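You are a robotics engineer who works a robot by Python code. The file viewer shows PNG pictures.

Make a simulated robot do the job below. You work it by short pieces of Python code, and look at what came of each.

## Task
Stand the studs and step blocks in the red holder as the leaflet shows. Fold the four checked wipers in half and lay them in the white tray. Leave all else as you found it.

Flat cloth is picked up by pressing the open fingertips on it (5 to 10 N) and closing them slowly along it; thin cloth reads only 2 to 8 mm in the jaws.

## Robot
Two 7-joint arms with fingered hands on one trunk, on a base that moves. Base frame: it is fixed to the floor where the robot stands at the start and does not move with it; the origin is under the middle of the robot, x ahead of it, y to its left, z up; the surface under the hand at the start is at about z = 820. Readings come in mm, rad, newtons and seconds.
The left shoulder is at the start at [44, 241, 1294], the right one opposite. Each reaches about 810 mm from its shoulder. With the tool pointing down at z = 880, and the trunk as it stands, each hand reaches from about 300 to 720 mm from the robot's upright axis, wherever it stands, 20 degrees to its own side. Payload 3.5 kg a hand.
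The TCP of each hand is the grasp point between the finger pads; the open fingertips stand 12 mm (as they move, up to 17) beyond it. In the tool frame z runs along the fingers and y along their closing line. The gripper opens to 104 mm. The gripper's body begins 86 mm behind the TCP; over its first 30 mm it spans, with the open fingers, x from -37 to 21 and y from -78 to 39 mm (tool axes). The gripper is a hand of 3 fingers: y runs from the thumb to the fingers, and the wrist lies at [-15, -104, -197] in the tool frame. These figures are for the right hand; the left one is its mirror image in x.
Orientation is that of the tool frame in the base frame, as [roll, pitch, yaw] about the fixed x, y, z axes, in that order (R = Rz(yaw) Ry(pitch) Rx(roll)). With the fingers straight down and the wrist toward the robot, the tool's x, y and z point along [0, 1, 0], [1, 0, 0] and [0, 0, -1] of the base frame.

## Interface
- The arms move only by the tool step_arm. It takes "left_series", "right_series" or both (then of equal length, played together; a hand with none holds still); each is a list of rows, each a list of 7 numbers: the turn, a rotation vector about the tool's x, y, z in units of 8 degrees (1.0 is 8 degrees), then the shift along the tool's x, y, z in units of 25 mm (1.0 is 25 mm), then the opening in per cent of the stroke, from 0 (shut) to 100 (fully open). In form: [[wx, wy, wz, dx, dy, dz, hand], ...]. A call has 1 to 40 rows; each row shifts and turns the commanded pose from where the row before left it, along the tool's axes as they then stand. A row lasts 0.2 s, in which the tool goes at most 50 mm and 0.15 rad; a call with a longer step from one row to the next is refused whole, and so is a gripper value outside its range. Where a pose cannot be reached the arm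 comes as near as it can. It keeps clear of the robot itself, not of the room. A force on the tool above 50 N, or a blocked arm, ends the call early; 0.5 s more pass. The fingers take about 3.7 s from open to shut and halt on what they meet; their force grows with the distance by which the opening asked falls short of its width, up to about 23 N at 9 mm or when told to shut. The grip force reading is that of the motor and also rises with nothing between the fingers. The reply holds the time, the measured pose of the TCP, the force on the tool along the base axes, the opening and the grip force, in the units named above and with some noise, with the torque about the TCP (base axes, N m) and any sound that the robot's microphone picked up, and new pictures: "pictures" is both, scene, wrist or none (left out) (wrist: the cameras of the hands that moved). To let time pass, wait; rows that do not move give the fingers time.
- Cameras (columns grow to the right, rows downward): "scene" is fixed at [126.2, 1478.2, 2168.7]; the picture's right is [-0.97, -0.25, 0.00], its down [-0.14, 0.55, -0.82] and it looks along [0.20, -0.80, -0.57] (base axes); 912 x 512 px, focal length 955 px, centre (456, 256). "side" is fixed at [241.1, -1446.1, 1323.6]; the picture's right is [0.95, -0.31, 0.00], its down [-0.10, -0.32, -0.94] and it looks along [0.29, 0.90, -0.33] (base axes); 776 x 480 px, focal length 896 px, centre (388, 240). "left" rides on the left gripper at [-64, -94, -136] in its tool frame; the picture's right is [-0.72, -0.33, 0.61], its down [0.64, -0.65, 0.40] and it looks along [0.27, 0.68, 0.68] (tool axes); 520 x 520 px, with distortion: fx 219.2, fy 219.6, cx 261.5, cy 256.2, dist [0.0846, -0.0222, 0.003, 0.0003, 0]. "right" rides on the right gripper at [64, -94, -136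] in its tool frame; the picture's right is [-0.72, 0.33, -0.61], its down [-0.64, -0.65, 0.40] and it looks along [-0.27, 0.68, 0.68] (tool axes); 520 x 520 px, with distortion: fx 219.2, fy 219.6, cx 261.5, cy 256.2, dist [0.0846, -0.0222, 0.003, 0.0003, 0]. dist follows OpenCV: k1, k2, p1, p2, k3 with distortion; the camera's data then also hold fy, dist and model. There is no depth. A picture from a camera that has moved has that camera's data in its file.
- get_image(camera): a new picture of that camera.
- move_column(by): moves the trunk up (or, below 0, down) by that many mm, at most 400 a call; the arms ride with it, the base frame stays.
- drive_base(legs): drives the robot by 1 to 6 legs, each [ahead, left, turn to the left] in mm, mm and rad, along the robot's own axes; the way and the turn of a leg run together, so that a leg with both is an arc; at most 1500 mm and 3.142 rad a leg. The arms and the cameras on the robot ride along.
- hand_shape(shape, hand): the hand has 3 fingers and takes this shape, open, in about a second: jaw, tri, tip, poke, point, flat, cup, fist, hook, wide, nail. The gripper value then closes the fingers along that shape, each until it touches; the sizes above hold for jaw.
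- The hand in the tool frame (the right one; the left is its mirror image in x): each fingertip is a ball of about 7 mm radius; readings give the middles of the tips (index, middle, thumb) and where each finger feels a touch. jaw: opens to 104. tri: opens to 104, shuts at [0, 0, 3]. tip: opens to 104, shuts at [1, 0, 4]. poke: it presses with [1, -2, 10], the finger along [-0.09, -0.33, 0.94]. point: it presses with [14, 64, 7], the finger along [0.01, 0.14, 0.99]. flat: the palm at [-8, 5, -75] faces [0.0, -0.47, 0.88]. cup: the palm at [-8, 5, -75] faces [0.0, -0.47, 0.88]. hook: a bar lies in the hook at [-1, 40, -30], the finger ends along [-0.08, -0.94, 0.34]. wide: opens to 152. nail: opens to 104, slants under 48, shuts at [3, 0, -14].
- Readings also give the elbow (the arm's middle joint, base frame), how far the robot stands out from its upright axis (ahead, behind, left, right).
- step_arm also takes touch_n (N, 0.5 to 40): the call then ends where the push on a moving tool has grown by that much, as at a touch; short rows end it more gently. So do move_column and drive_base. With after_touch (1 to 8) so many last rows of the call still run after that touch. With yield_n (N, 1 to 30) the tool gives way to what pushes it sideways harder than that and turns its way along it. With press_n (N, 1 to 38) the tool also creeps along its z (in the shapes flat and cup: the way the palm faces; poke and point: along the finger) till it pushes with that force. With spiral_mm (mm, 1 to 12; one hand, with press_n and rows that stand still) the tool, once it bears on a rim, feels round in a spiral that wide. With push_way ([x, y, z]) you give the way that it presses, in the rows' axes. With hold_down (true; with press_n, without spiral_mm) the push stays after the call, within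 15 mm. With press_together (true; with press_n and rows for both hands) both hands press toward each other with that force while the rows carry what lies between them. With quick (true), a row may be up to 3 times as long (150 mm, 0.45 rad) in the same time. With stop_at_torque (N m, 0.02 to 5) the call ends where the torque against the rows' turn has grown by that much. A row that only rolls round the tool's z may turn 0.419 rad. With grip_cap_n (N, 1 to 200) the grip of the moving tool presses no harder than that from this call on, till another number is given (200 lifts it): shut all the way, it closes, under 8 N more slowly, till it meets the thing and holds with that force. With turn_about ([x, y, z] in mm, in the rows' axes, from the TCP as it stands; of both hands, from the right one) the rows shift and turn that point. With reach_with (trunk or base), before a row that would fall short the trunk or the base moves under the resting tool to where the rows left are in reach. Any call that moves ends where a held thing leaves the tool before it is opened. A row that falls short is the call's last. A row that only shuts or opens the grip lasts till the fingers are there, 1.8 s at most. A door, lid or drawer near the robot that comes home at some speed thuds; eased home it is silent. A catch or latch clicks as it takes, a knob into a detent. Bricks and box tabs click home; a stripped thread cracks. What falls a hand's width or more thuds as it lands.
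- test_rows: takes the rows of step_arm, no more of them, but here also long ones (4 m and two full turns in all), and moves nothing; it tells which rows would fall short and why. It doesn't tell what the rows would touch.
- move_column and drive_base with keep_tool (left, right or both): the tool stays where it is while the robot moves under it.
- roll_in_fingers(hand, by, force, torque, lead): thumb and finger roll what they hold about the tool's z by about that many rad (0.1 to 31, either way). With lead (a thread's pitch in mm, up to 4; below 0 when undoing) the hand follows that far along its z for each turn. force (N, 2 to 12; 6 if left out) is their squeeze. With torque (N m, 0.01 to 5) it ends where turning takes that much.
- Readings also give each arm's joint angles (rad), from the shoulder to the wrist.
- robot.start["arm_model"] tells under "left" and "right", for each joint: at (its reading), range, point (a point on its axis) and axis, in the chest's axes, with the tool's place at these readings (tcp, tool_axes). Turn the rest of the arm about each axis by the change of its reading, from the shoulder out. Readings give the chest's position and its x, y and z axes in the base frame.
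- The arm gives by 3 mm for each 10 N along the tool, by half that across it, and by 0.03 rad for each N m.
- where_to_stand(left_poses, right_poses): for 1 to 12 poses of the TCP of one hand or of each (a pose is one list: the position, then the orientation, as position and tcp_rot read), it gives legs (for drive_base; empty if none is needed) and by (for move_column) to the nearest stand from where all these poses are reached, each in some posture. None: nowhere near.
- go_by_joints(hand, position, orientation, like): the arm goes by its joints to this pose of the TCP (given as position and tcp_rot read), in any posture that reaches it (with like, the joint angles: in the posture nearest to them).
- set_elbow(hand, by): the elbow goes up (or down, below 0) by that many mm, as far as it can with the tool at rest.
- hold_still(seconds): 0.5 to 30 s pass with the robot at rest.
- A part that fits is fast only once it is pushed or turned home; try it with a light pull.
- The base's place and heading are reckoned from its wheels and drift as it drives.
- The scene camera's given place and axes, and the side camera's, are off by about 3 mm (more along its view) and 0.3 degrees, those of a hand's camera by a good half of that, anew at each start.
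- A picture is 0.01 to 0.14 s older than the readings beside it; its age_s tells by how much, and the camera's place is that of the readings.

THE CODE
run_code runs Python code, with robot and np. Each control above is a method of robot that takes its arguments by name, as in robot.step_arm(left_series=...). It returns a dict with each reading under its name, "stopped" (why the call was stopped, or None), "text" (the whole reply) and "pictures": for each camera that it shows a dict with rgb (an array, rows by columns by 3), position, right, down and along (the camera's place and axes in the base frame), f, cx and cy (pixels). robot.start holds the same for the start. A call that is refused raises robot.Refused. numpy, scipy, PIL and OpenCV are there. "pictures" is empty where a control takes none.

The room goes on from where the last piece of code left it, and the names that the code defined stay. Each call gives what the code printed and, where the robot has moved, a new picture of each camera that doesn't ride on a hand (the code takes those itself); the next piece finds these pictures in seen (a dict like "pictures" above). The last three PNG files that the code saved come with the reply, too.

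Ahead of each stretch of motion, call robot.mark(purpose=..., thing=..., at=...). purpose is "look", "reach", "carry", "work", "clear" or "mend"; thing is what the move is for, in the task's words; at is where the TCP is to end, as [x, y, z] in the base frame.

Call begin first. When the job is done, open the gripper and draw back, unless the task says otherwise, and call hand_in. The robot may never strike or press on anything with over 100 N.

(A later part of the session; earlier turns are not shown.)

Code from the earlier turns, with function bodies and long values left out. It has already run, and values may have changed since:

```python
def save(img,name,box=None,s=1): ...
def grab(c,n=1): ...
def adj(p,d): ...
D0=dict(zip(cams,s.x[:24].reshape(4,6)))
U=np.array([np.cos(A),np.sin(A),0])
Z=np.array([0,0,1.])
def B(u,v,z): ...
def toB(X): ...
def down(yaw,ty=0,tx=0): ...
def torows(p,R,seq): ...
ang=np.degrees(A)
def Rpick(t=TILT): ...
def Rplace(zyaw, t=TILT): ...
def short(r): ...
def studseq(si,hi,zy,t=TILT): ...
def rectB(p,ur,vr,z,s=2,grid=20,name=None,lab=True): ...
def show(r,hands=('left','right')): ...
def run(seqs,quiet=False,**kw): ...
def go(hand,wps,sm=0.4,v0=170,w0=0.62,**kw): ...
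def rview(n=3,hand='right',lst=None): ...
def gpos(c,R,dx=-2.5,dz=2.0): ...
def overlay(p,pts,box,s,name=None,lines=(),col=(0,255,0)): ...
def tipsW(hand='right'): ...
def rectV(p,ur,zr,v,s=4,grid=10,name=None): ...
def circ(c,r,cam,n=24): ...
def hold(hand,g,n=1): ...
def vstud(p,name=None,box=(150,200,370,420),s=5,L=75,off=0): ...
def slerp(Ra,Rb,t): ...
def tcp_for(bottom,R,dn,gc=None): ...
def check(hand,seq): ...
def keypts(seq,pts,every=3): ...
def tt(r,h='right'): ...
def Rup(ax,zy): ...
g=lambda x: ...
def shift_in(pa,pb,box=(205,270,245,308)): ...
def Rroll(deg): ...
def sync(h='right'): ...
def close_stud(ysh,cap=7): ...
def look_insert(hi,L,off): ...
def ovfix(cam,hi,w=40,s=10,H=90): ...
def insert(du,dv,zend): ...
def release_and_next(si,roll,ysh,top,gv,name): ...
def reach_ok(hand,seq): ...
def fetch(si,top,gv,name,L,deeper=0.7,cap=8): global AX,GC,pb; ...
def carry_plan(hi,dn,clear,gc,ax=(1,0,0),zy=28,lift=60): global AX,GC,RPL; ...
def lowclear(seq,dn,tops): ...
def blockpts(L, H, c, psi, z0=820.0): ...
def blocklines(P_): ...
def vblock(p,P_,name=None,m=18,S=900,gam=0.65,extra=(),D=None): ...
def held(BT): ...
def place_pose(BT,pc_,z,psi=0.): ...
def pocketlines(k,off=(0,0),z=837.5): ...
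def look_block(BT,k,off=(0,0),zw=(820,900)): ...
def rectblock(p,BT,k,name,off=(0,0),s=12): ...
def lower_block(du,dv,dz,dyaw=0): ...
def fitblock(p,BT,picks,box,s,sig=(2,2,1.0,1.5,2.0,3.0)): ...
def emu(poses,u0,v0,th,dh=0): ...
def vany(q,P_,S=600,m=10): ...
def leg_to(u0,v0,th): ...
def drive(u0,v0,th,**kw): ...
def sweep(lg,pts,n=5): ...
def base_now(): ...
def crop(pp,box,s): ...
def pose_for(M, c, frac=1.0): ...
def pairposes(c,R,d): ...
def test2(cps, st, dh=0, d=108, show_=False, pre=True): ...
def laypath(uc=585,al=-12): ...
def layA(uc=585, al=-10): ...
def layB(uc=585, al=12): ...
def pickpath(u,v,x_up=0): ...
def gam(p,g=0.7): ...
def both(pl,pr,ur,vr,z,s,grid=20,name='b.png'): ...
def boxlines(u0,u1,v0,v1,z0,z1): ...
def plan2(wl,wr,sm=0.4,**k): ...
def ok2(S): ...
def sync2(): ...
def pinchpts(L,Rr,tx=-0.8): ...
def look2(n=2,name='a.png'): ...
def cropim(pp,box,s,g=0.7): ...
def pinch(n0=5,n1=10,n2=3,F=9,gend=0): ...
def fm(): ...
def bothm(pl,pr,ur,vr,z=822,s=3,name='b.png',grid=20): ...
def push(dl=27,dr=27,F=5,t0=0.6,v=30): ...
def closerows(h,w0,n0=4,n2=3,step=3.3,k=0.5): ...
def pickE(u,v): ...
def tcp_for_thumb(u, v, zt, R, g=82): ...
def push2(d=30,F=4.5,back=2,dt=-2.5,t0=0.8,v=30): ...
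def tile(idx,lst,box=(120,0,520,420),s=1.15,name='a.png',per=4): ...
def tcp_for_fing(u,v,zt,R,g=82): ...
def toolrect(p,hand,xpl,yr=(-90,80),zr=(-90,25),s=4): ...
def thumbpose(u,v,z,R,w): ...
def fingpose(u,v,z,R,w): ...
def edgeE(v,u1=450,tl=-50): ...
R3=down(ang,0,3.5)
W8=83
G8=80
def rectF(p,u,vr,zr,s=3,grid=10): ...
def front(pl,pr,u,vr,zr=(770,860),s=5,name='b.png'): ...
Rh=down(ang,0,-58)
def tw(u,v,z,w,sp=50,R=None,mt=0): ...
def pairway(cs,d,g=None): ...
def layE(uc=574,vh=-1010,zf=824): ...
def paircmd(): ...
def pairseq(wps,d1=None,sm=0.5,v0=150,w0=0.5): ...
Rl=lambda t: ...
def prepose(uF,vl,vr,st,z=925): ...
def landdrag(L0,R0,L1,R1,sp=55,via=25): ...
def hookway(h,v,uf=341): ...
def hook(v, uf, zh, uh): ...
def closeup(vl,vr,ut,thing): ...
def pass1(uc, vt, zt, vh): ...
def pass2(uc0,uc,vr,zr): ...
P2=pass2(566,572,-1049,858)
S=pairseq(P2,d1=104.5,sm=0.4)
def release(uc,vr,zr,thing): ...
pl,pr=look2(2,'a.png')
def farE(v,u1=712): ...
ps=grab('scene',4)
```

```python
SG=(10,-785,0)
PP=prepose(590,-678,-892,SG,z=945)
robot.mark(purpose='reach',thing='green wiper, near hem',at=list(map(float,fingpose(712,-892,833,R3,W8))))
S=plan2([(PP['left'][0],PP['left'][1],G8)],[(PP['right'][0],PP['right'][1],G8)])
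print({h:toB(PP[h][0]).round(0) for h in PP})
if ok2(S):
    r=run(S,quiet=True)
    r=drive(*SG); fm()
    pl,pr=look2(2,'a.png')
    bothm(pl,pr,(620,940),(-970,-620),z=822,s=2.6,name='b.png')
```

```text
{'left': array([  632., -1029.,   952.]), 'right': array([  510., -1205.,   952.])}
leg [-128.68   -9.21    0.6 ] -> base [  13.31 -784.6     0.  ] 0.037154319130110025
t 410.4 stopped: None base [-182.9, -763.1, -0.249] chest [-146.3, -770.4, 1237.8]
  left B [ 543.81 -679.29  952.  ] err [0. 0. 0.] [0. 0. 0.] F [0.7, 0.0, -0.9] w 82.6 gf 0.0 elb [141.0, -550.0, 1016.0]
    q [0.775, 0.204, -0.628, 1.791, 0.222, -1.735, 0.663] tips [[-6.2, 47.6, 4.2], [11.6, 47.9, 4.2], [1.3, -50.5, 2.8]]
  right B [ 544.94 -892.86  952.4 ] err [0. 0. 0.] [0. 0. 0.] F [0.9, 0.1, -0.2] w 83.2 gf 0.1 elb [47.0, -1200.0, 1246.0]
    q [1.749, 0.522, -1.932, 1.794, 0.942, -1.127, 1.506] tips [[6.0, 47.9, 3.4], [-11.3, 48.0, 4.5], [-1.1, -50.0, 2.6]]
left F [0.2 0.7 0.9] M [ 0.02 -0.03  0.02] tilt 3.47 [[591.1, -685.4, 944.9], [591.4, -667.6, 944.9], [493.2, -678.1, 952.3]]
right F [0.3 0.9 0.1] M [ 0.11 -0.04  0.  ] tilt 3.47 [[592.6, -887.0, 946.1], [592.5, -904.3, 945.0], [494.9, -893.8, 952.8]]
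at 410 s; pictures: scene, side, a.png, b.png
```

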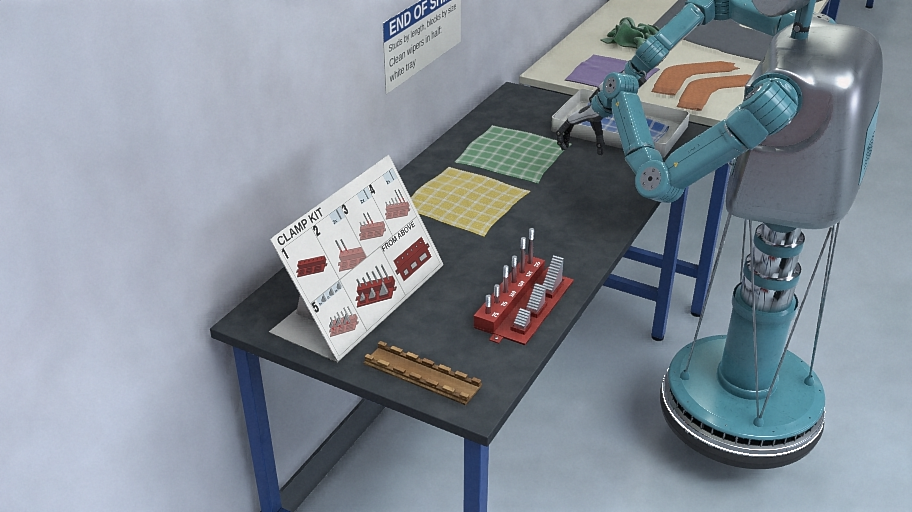

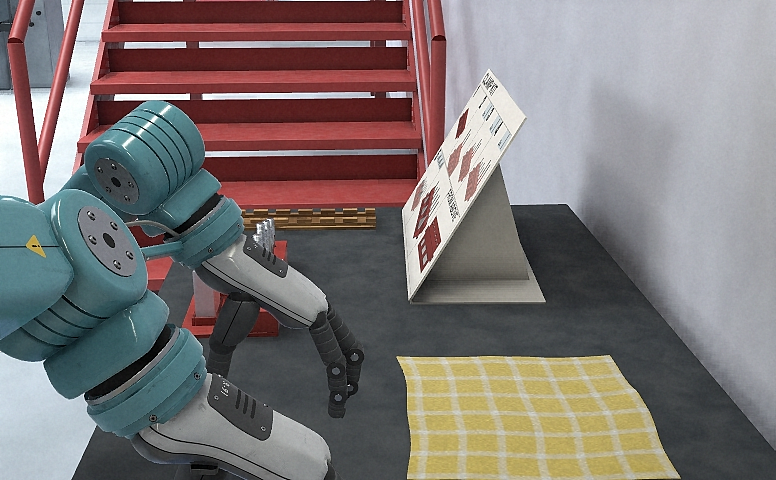

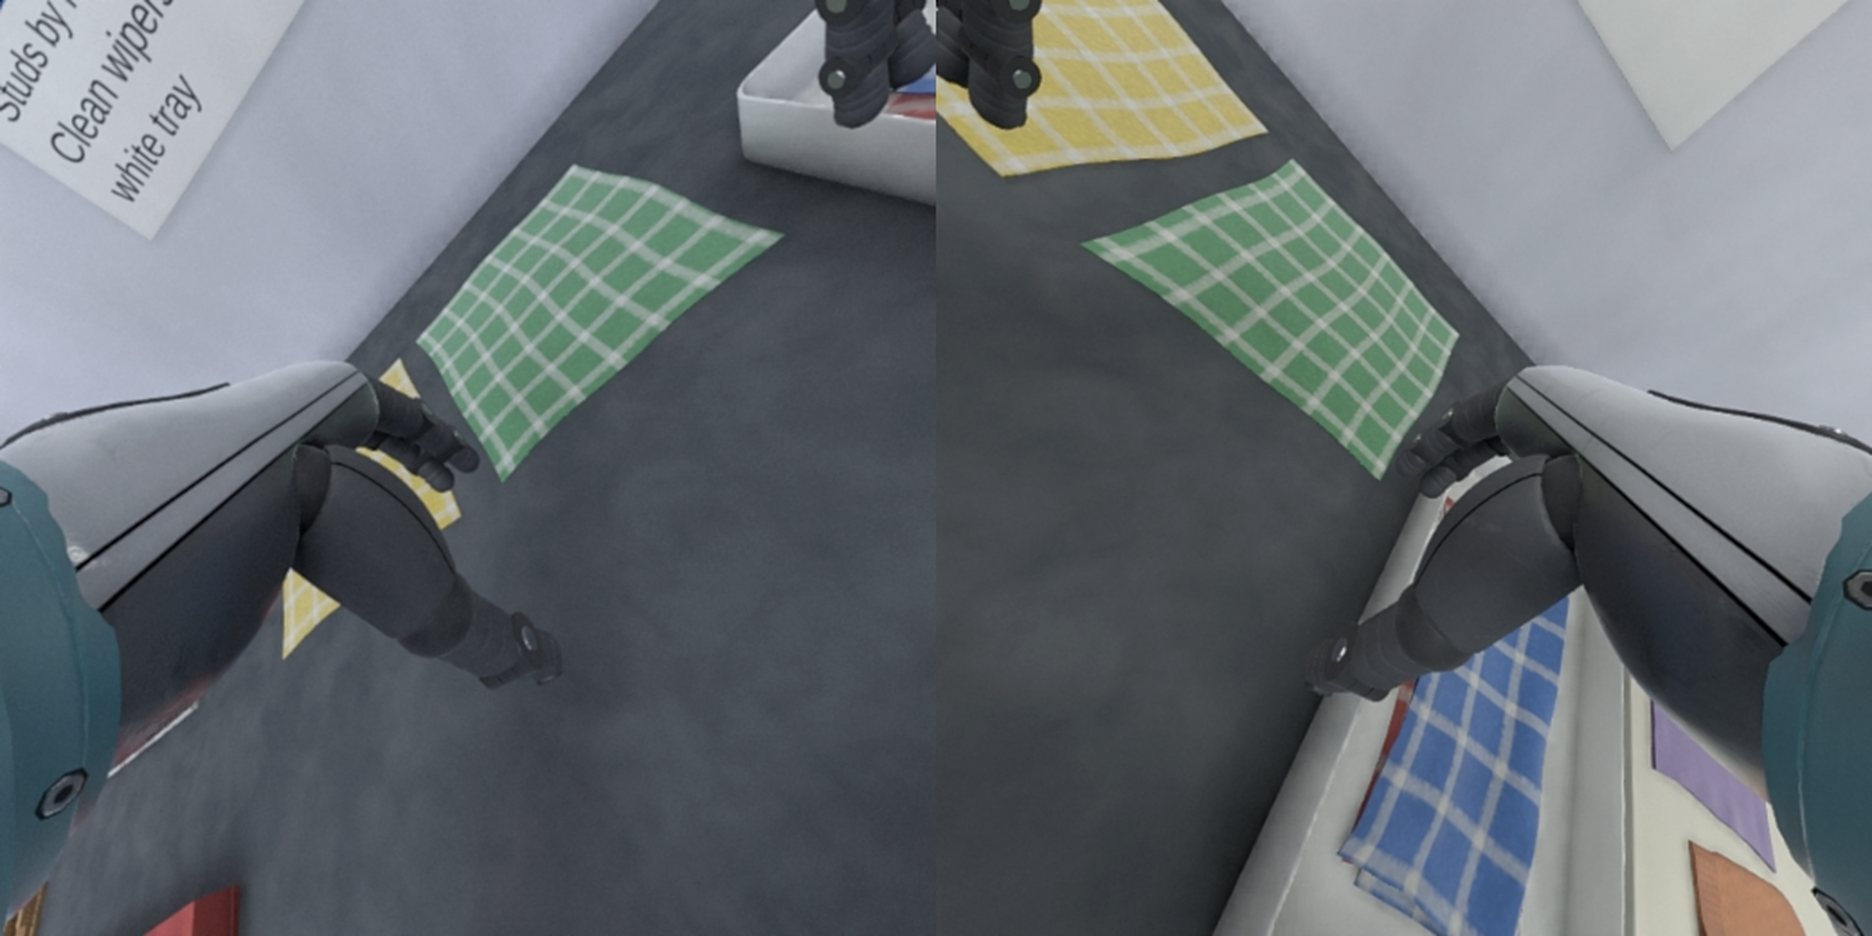

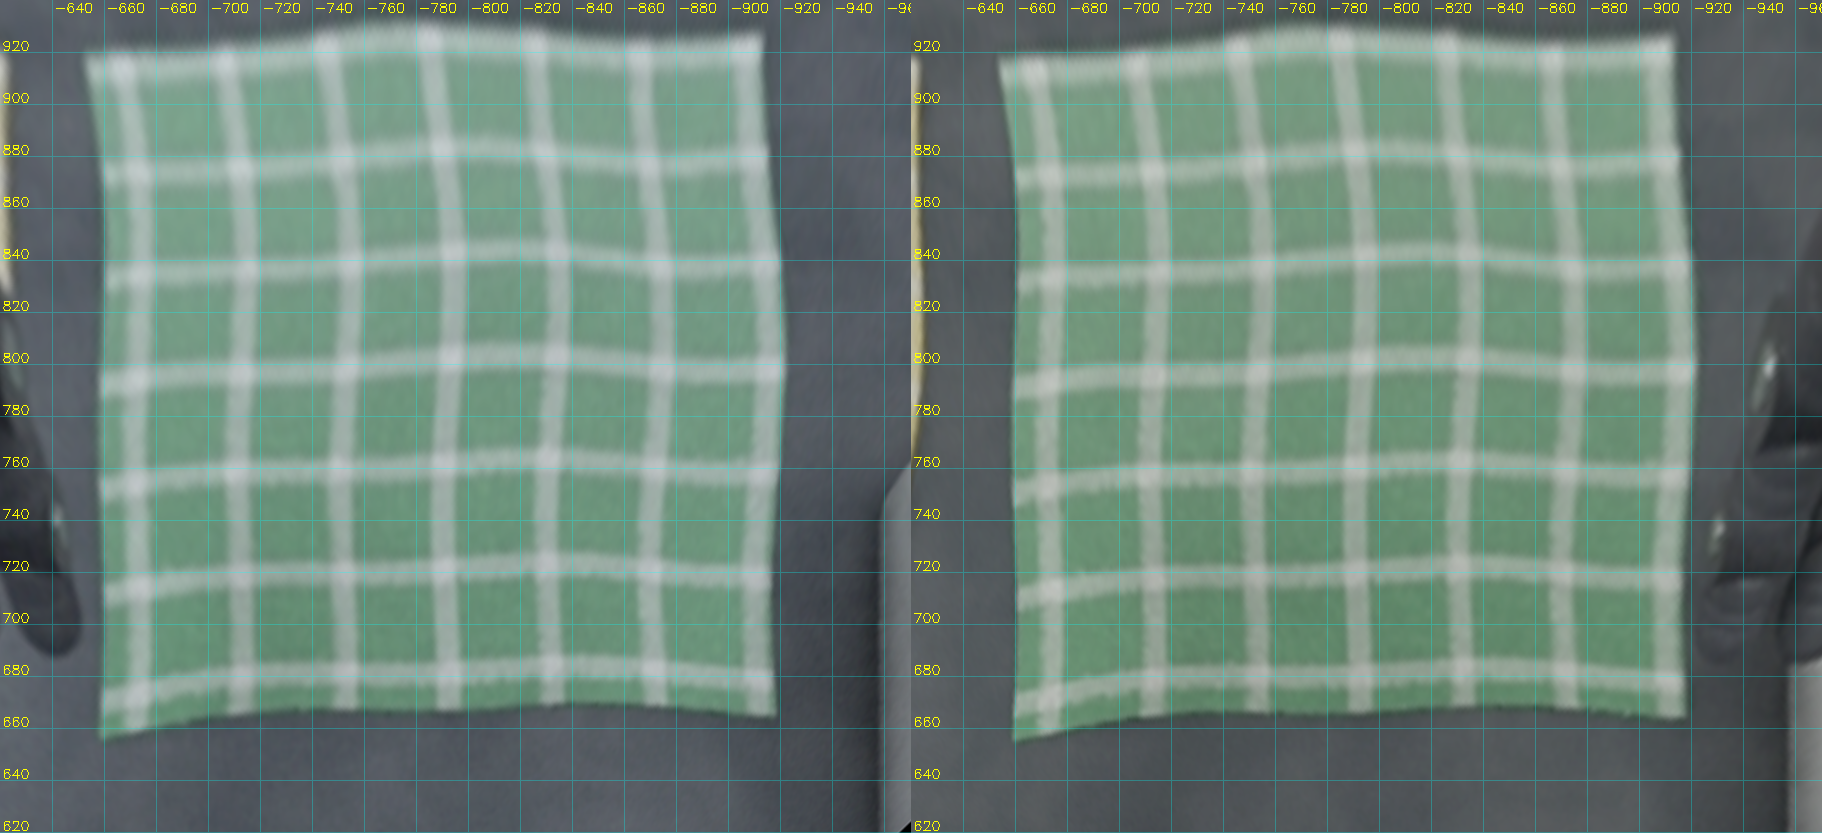

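```python
sync2()
tl=fingpose(708,-682,832.0,R3,W8); tr=fingpose(714,-893,832.0,R3,W8)
S=plan2([(tl+Z*28-U*8,R3,G8,160),(tl,R3,G8,50)],[(tr+Z*28-U*8,R3,G8,160),(tr,R3,G8,50)],sm=0.3)
if ok2(S):
    r=run(S,quiet=True); fm()
    robot.mark(purpose='work',thing='green wiper, slide it to the bench edge',at=list(map(float,fingpose(350,-890,830,R3,W8))))
    ml=fingpose(560,-681,832,R3,W8); mr=fingpose(560,-892,832,R3,W8)
    S=plan2([(tl,R3,None,50,1.1),(tl-U*10,R3,None,30),(ml,R3,None,90)],[(tr,R3,None,50,1.1),(tr-U*10,R3,None,30),(mr,R3,None,90)],sm=0.4)
    if ok2(S):
        r=run(S,press_n=5.5,hold_down=True); fm()
        pl,pr=look2(2,'a.png')
        bothm(pl,pr,(470,800),(-950,-630),z=822,s=2.6,name='b.png')
```

```text
left F [-0.  -0.2  0.4] M [-0.05 -0.01 -0.02] tilt 3.47 [[707.0, -688.1, 831.7], [707.3, -670.3, 831.7], [609.2, -680.7, 839.1]]
right F [-0.4  0.9  0.3] M [ 0.11  0.07 -0.05] tilt 3.59 [[712.6, -887.1, 832.5], [712.6, -904.4, 831.4], [614.9, -894.0, 839.4]]
t 416.6 stopped: None base [-183.1, -763.1, -0.249] chest [-146.9, -770.6, 1238.1]
  left B [ 513.99 -681.4   834.7 ] err [ 1.98 -0.92 -4.45] [-1.12 -0.18 -0.07] F [4.5, -1.3, 3.4] w 83.8 gf 0.1 elb [88.0, -520.0, 977.0]
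    q [0.543, 0.265, -0.73, 1.731, 0.087, -1.431, 0.754] tips [[-5.9, 48.8, 4.2], [11.4, 49.6, 4.0], [1.3, -50.5, 2.8]]
  right B [ 514.15 -892.02  835.  ] err [ 2.23 -0.59 -4.15] [-0.72  0.01  0.15] F [3.3, -2.0, 4.5] w 83.8 gf 0.2 elb [39.0, -1193.0, 1156.0]
    q [1.415, 0.506, -1.913, 1.74, 0.586, -1.11, 1.63] tips [[6.0, 47.9, 3.4], [-11.2, 50.5, 3.3], [-1.1, -50.0, 2.6]]
  > left joints allow a turn about the tool's z of: [2.269, -1.571]
  > right joints allow a turn about the tool's z of: [2.094, -0.873]
left F [-0.2  4.5 -3.6] M [-0.24  0.06  0.05] tilt 2.38 [[562.6, -687.2, 828.5], [563.4, -669.9, 828.6], [463.4, -680.2, 834.0]]
right F [-1.1  3.5 -4.7] M [-0.15  0.03 -0.06] tilt 2.78 [[561.8, -886.1, 829.3], [564.4, -903.3, 829.3], [464.1, -893.0, 834.8]]
at 417 s; pictures: scene, side, a.png, b.png
```

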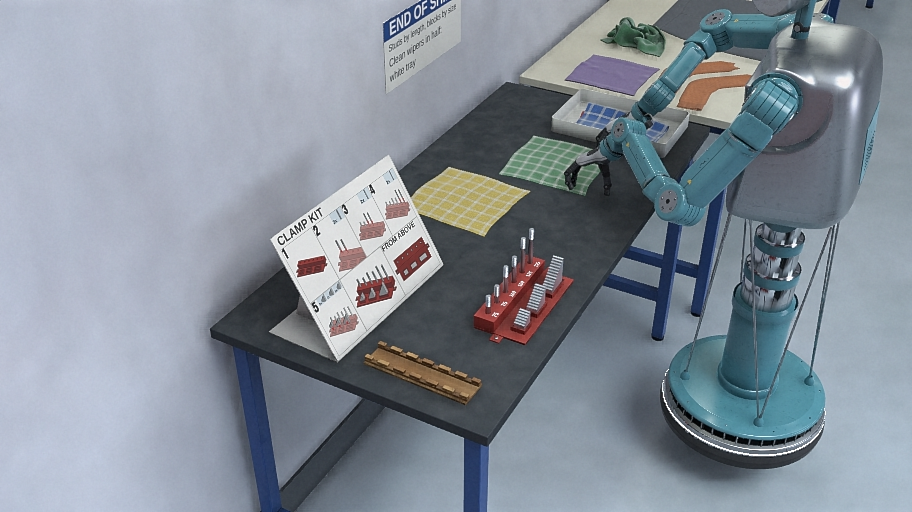

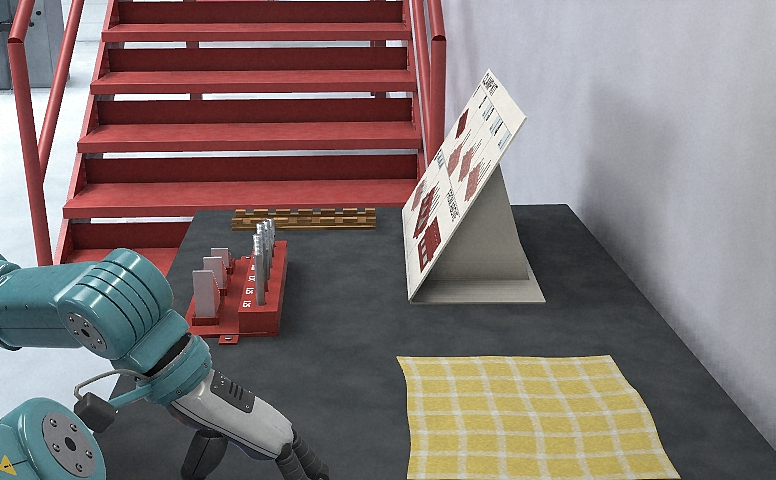

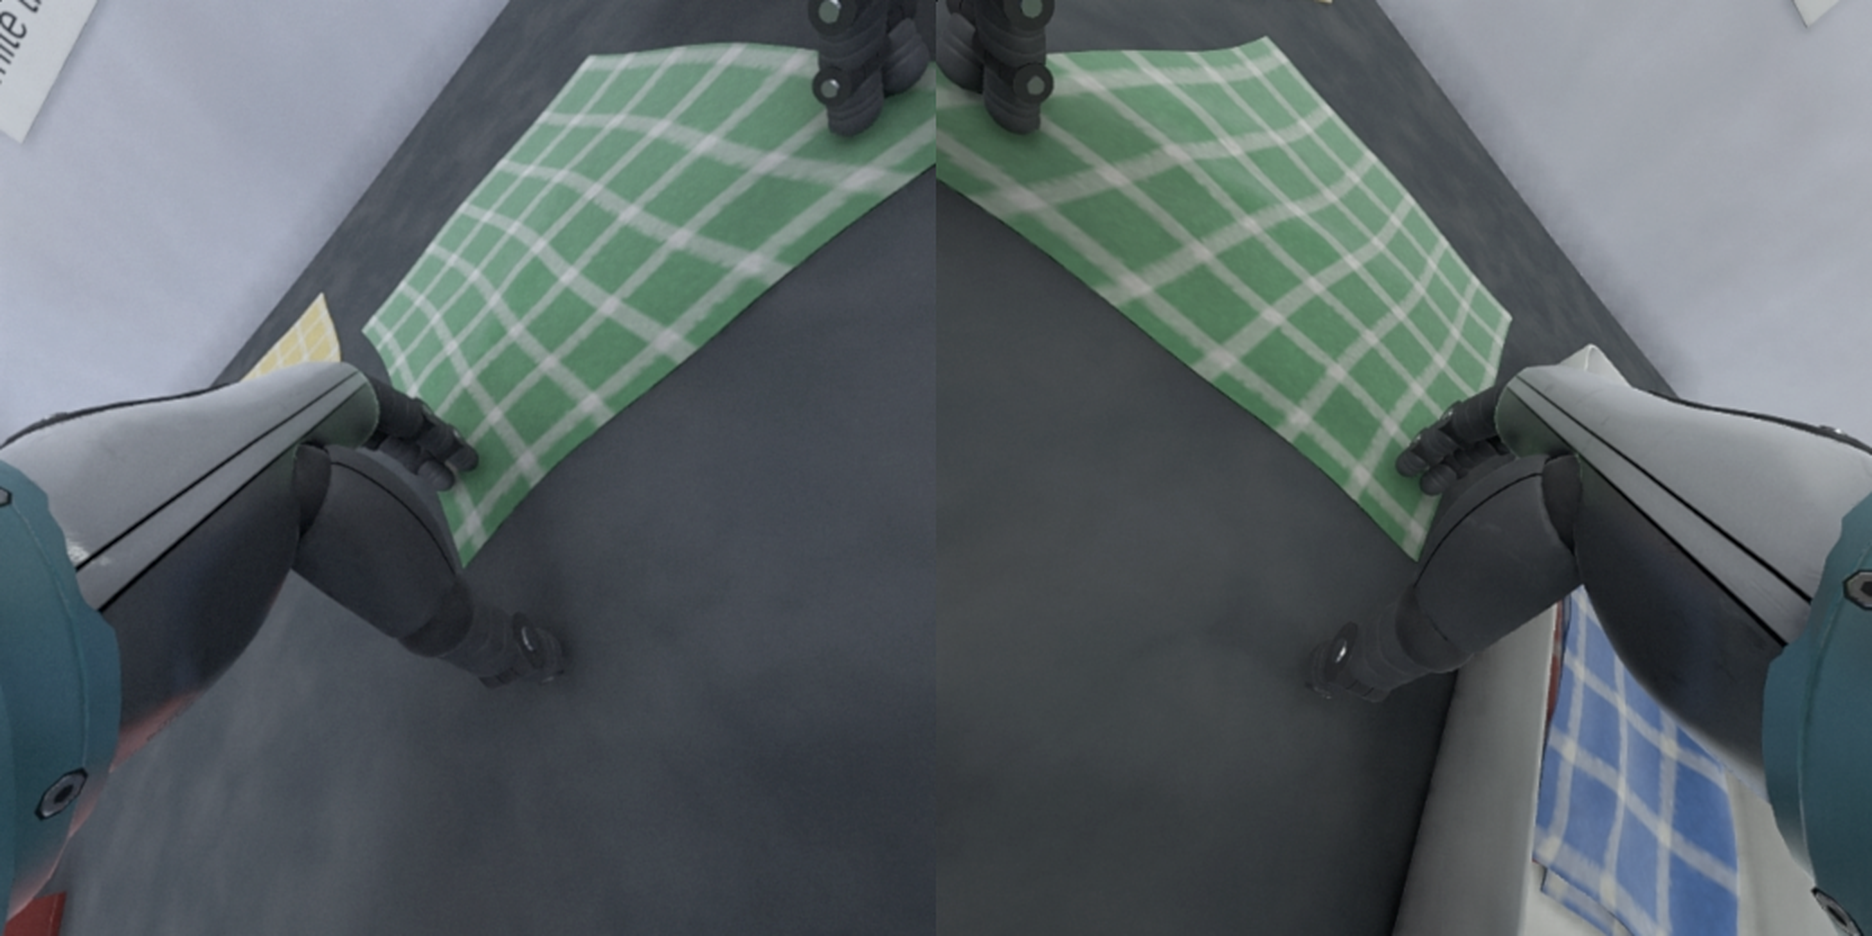

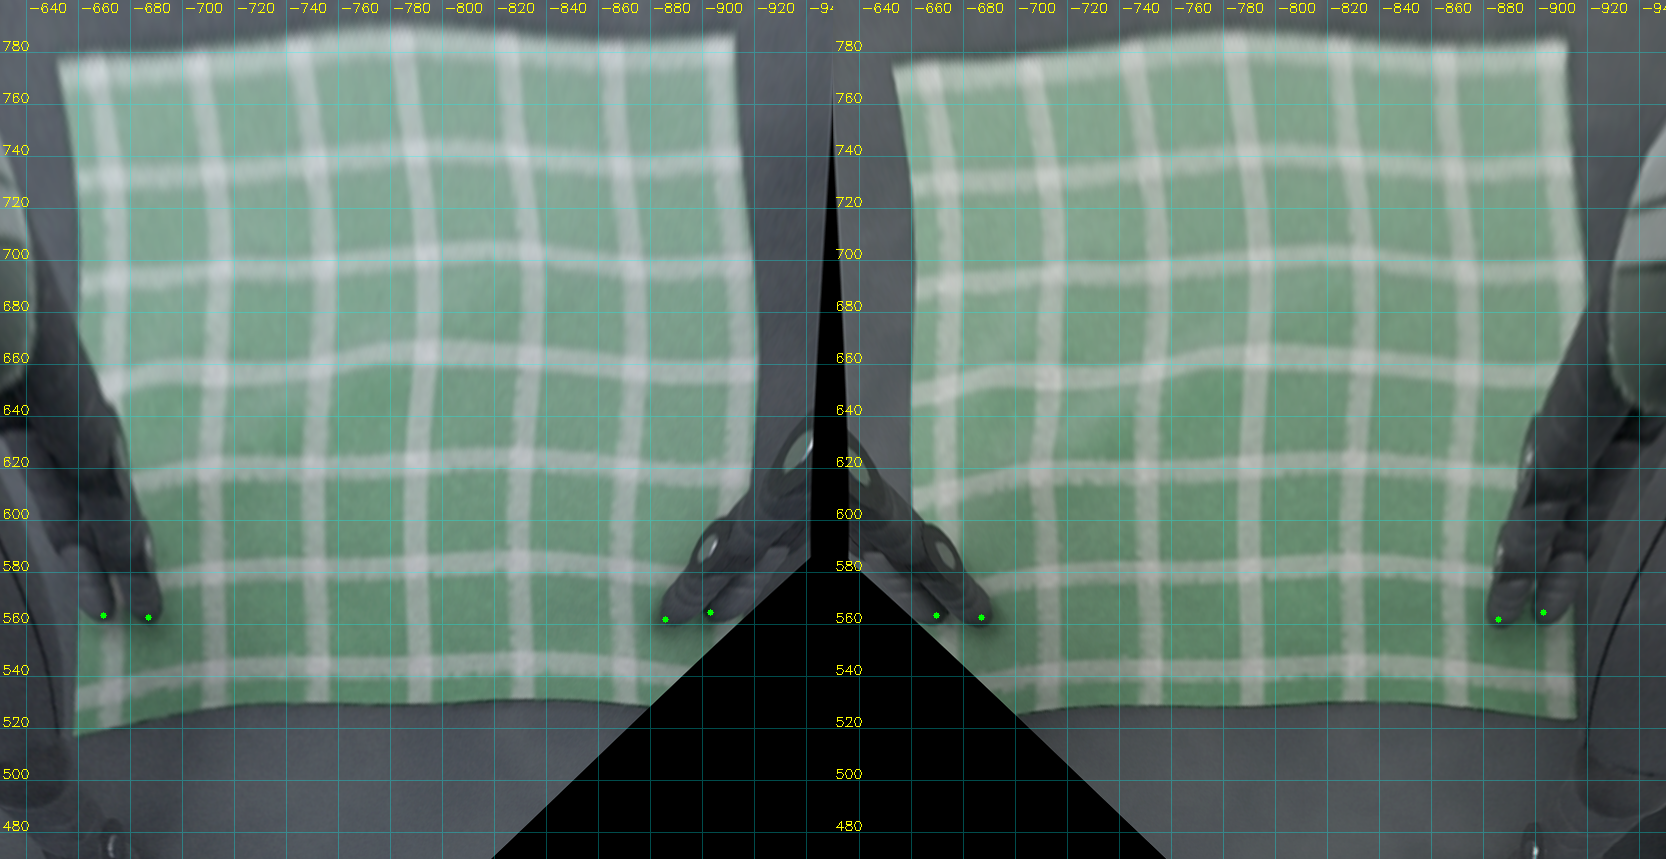

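```python
r=drive(-90,-784,0); fm()
pl,pr=look2(2,'a.png')
bothm(pl,pr,(370,700),(-950,-630),z=822,s=2.6,name='b.png')
print(r['text'][:300])
```

```text
leg [-103.11    0.7    -0.  ] -> base [ -89.73 -784.3     0.  ] -0.057339821323909135
t 418.5 stopped: None base [-282.6, -737.1, -0.252] chest [-246.9, -744.3, 1238.1]
  left B [ 409.46 -681.28  834.5 ] err [0. 0. 0.] [0. 0. 0.] F [-1.7, 2.1, 5.3] w 80.6 gf 0.0 elb [-10.0, -495.0, 977.0]
    q [0.543, 0.264, -0.73, 1.733, 0.087, -1.44, 0.756] tips [[-4.7, 49.4, 4.2], [11.2, 44.0, 4.5], [1.3, -50.5, 2.8]]
  right B [ 408.7  -891.93  835.2 ] err [0. 0. 0.] [0. 0. 0.] F [-2.2, 0.0, 5.7] w 81.3 gf 0.0 elb [-61.0, -1168.0, 1156.0]
    q [1.415, 0.508, -1.913, 1.744, 0.59, -1.114, 1.63] tips [[6.2, 49.1, 3.7], [-11.2, 44.1, 3.2], [-1.1, -50.0, 2.6]]
left F [ 1.6 -2.4 -5.2] M [-0.29  0.07 -0.09] tilt 2.73 [[458.6, -685.9, 828.0], [453.2, -670.0, 827.9], [358.9, -680.1, 834.1]]
right F [-0.6 -2.4 -5.6] M [-0.15 -0.    0.01] tilt 3.01 [[457.6, -886.0, 828.9], [452.5, -903.3, 829.7], [358.6, -892.8, 835.2]]
time: 418.5
left_position: [226.5, -761.9, 834.5]
left_tcp_rot: [-3.094, 0.0, 1.321]
left_contact_force: [-1.7, 2.1, 5.3]
left_moment: [0.0, -0.3, 0.09]
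left_gripper_width: 80.6
left_grasp_force: 0.0
left_shape: jaw
left_fingertips: [[-4.7, 49.4, 4.2], [11.2, 44.0, 4.5], [1.3, -50.5, 2.8]]
left_join
at 418 s; pictures: scene, side, a.png, b.png
```

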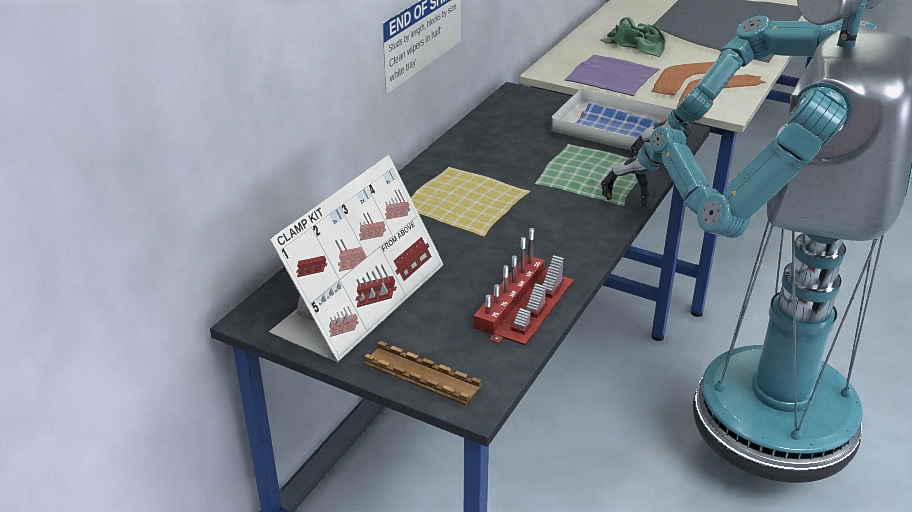

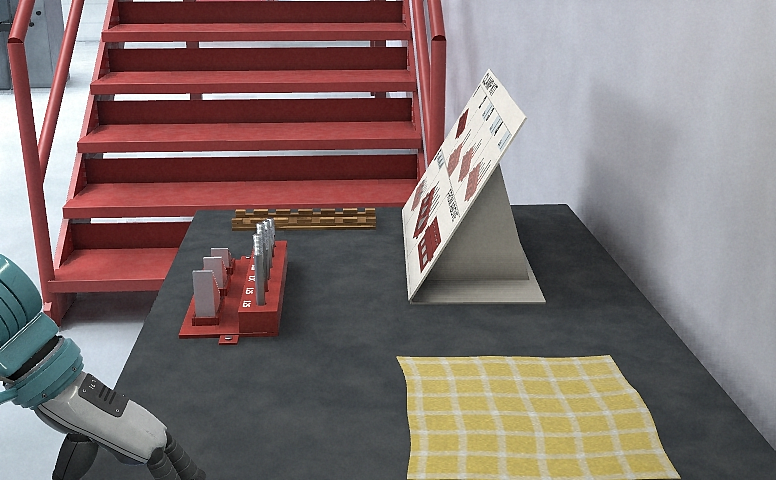

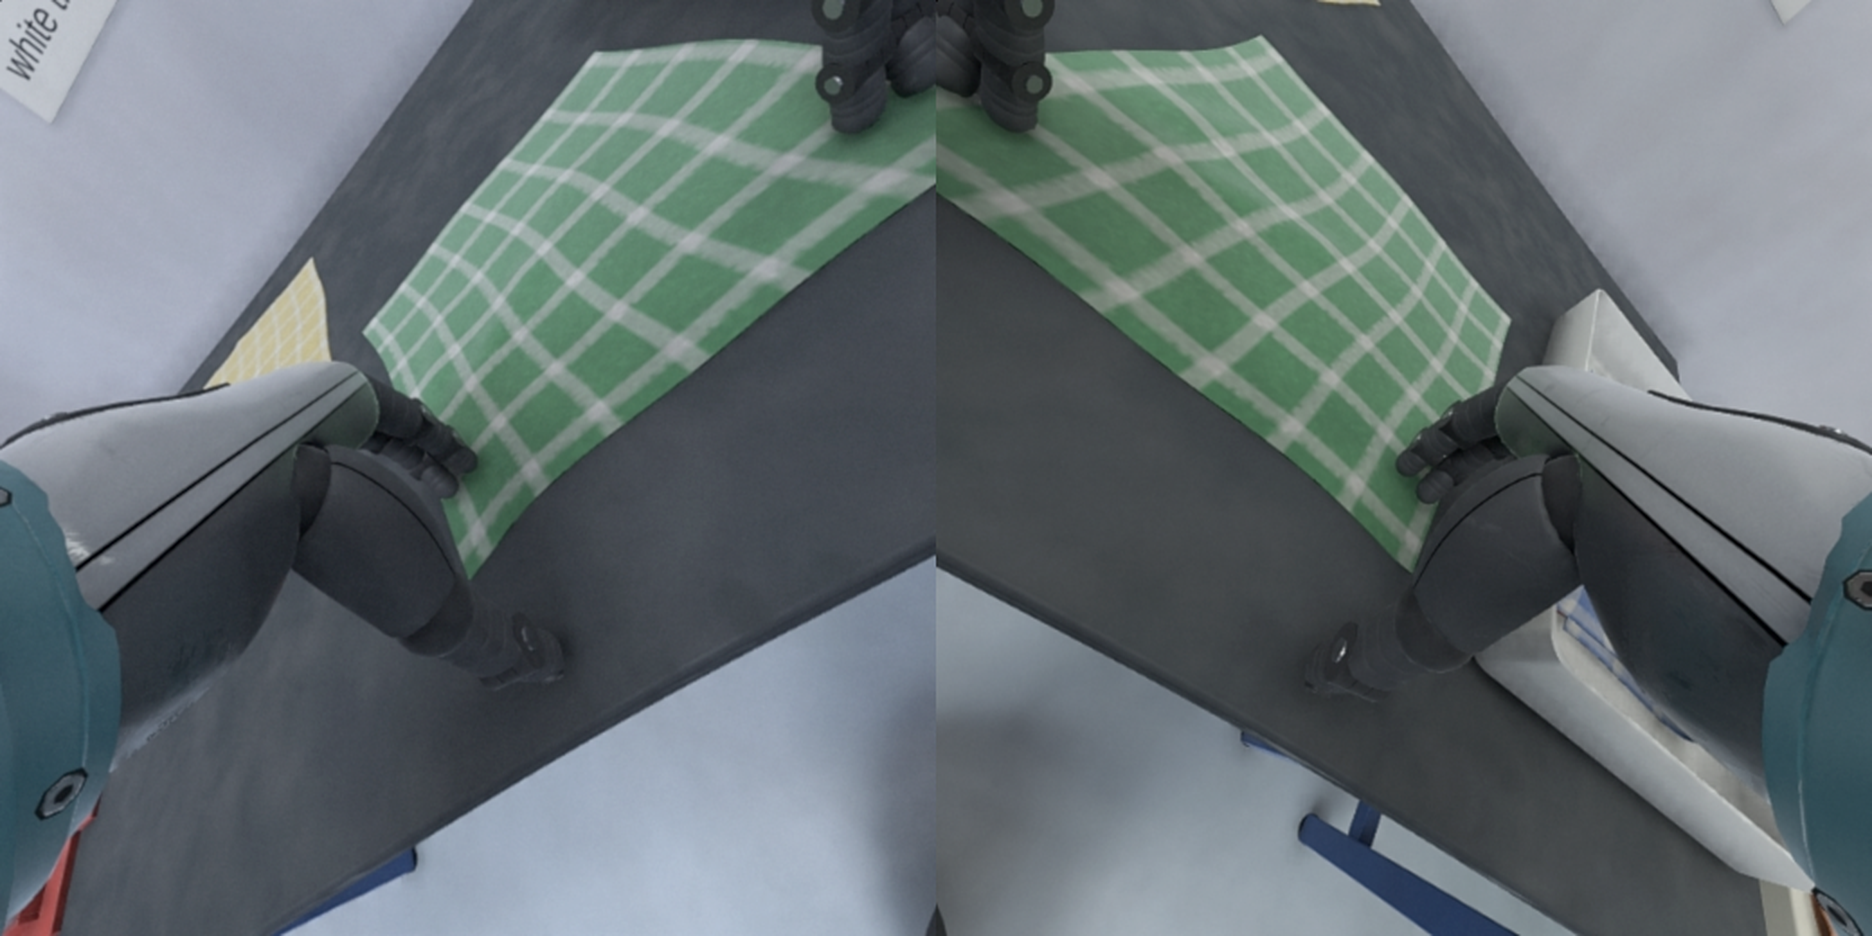

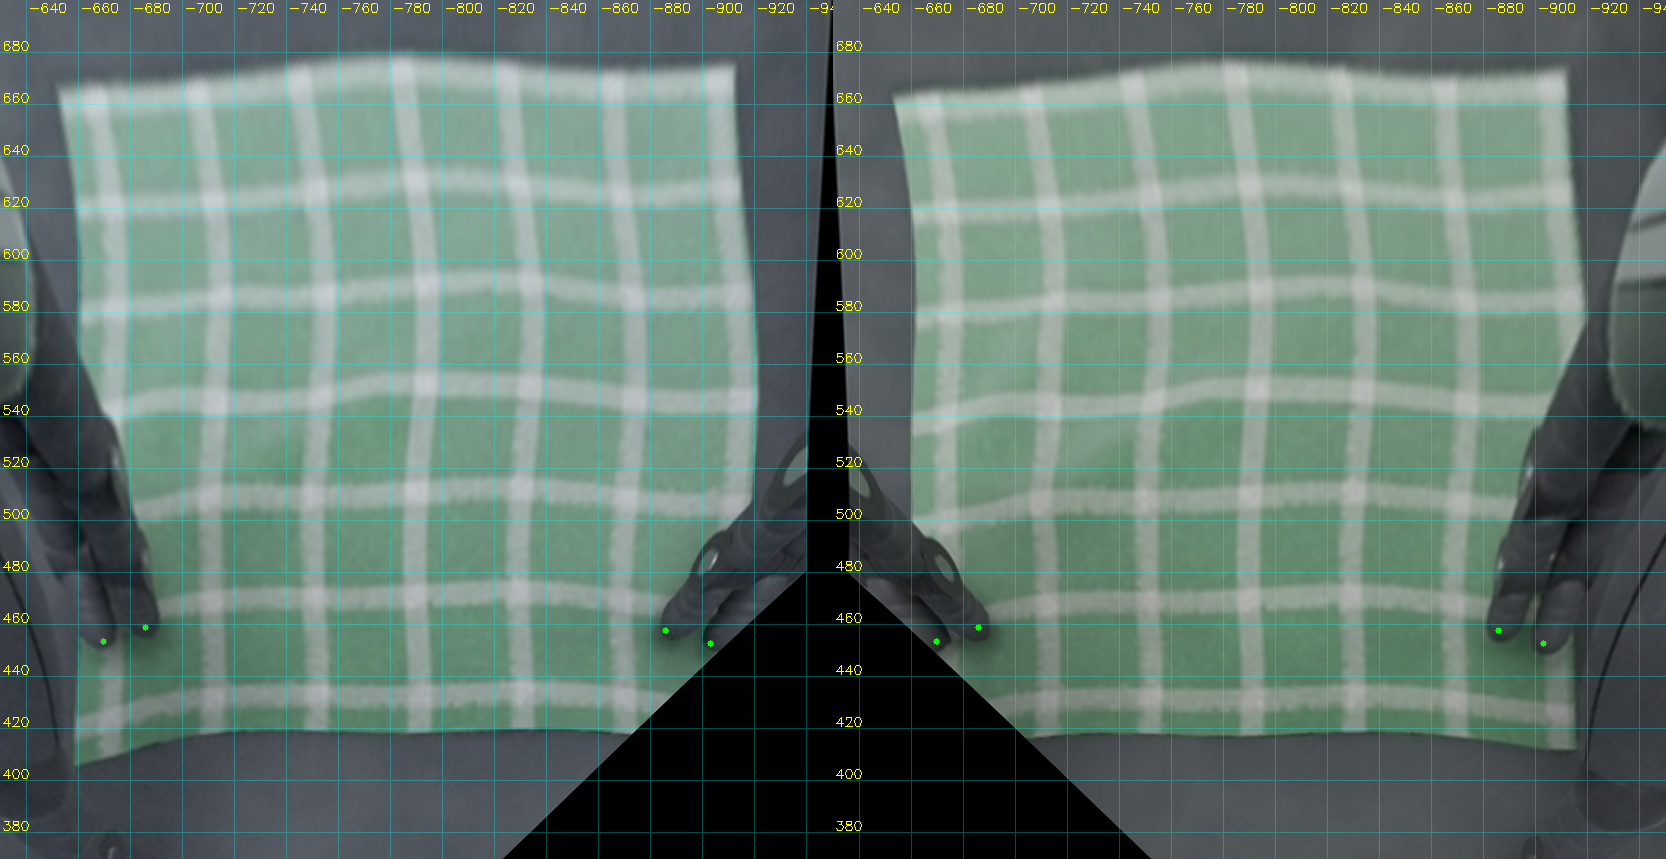

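```python
import inspect
robot.mark(purpose='work',thing='green wiper, slide its hem over the bench edge',at=list(map(float,B(302,-892,835))))
r=push(106,108,F=5,t0=0.2,v=70)
pl,pr=look2(3,'a.png'); bothm(pl,pr,(280,420),(-940,-640),z=822,s=3)
```

```text
t 421.0 stopped: None base [-282.6, -737.1, -0.252] chest [-245.5, -745.0, 1238.1]
  left B [ 306.91 -681.68  834.1 ] err [ 3.31 -1.   -0.4 ] [-0.8  -0.11  0.12] F [3.7, -1.0, 3.3] w 82.2 gf 0.1 elb [-73.0, -452.0, 955.0]
    q [0.291, 0.358, -0.791, 2.107, -0.068, -1.562, 0.853] tips [[-6.1, 49.2, 4.1], [10.8, 48.3, 4.8], [1.3, -50.5, 2.8]]
  right B [ 303.75 -891.82  834.6 ] err [ 2.86 -1.13 -0.6 ] [-0.69 -0.11  0.01] F [3.2, -1.6, 4.5] w 83.8 gf 0.1 elb [-87.0, -1185.0, 1130.0]
    q [1.304, 0.593, -1.936, 2.124, 0.372, -1.396, 1.826] tips [[6.2, 49.1, 3.7], [-10.8, 48.8, 3.6], [-1.1, -50.0, 2.6]]
  > left joints allow a turn about the tool's z of: [4.189, -0.873]
  > right joints allow a turn about the tool's z of: [1.571, -1.222]
left F [-0.1  3.7 -3.4] M [-0.23  0.03  0.07] tilt 1.92 [[355.9, -687.8, 828.4], [355.0, -670.9, 827.7], [256.3, -680.4, 833.0]]
right F [-0.7  3.3 -4.6] M [-0.22 -0.05 -0.02] tilt 2.33 [[352.7, -885.9, 828.9], [352.3, -902.9, 829.0], [253.7, -892.7, 834.0]]
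at 421 s; pictures: scene, side, a.png, b.png
```

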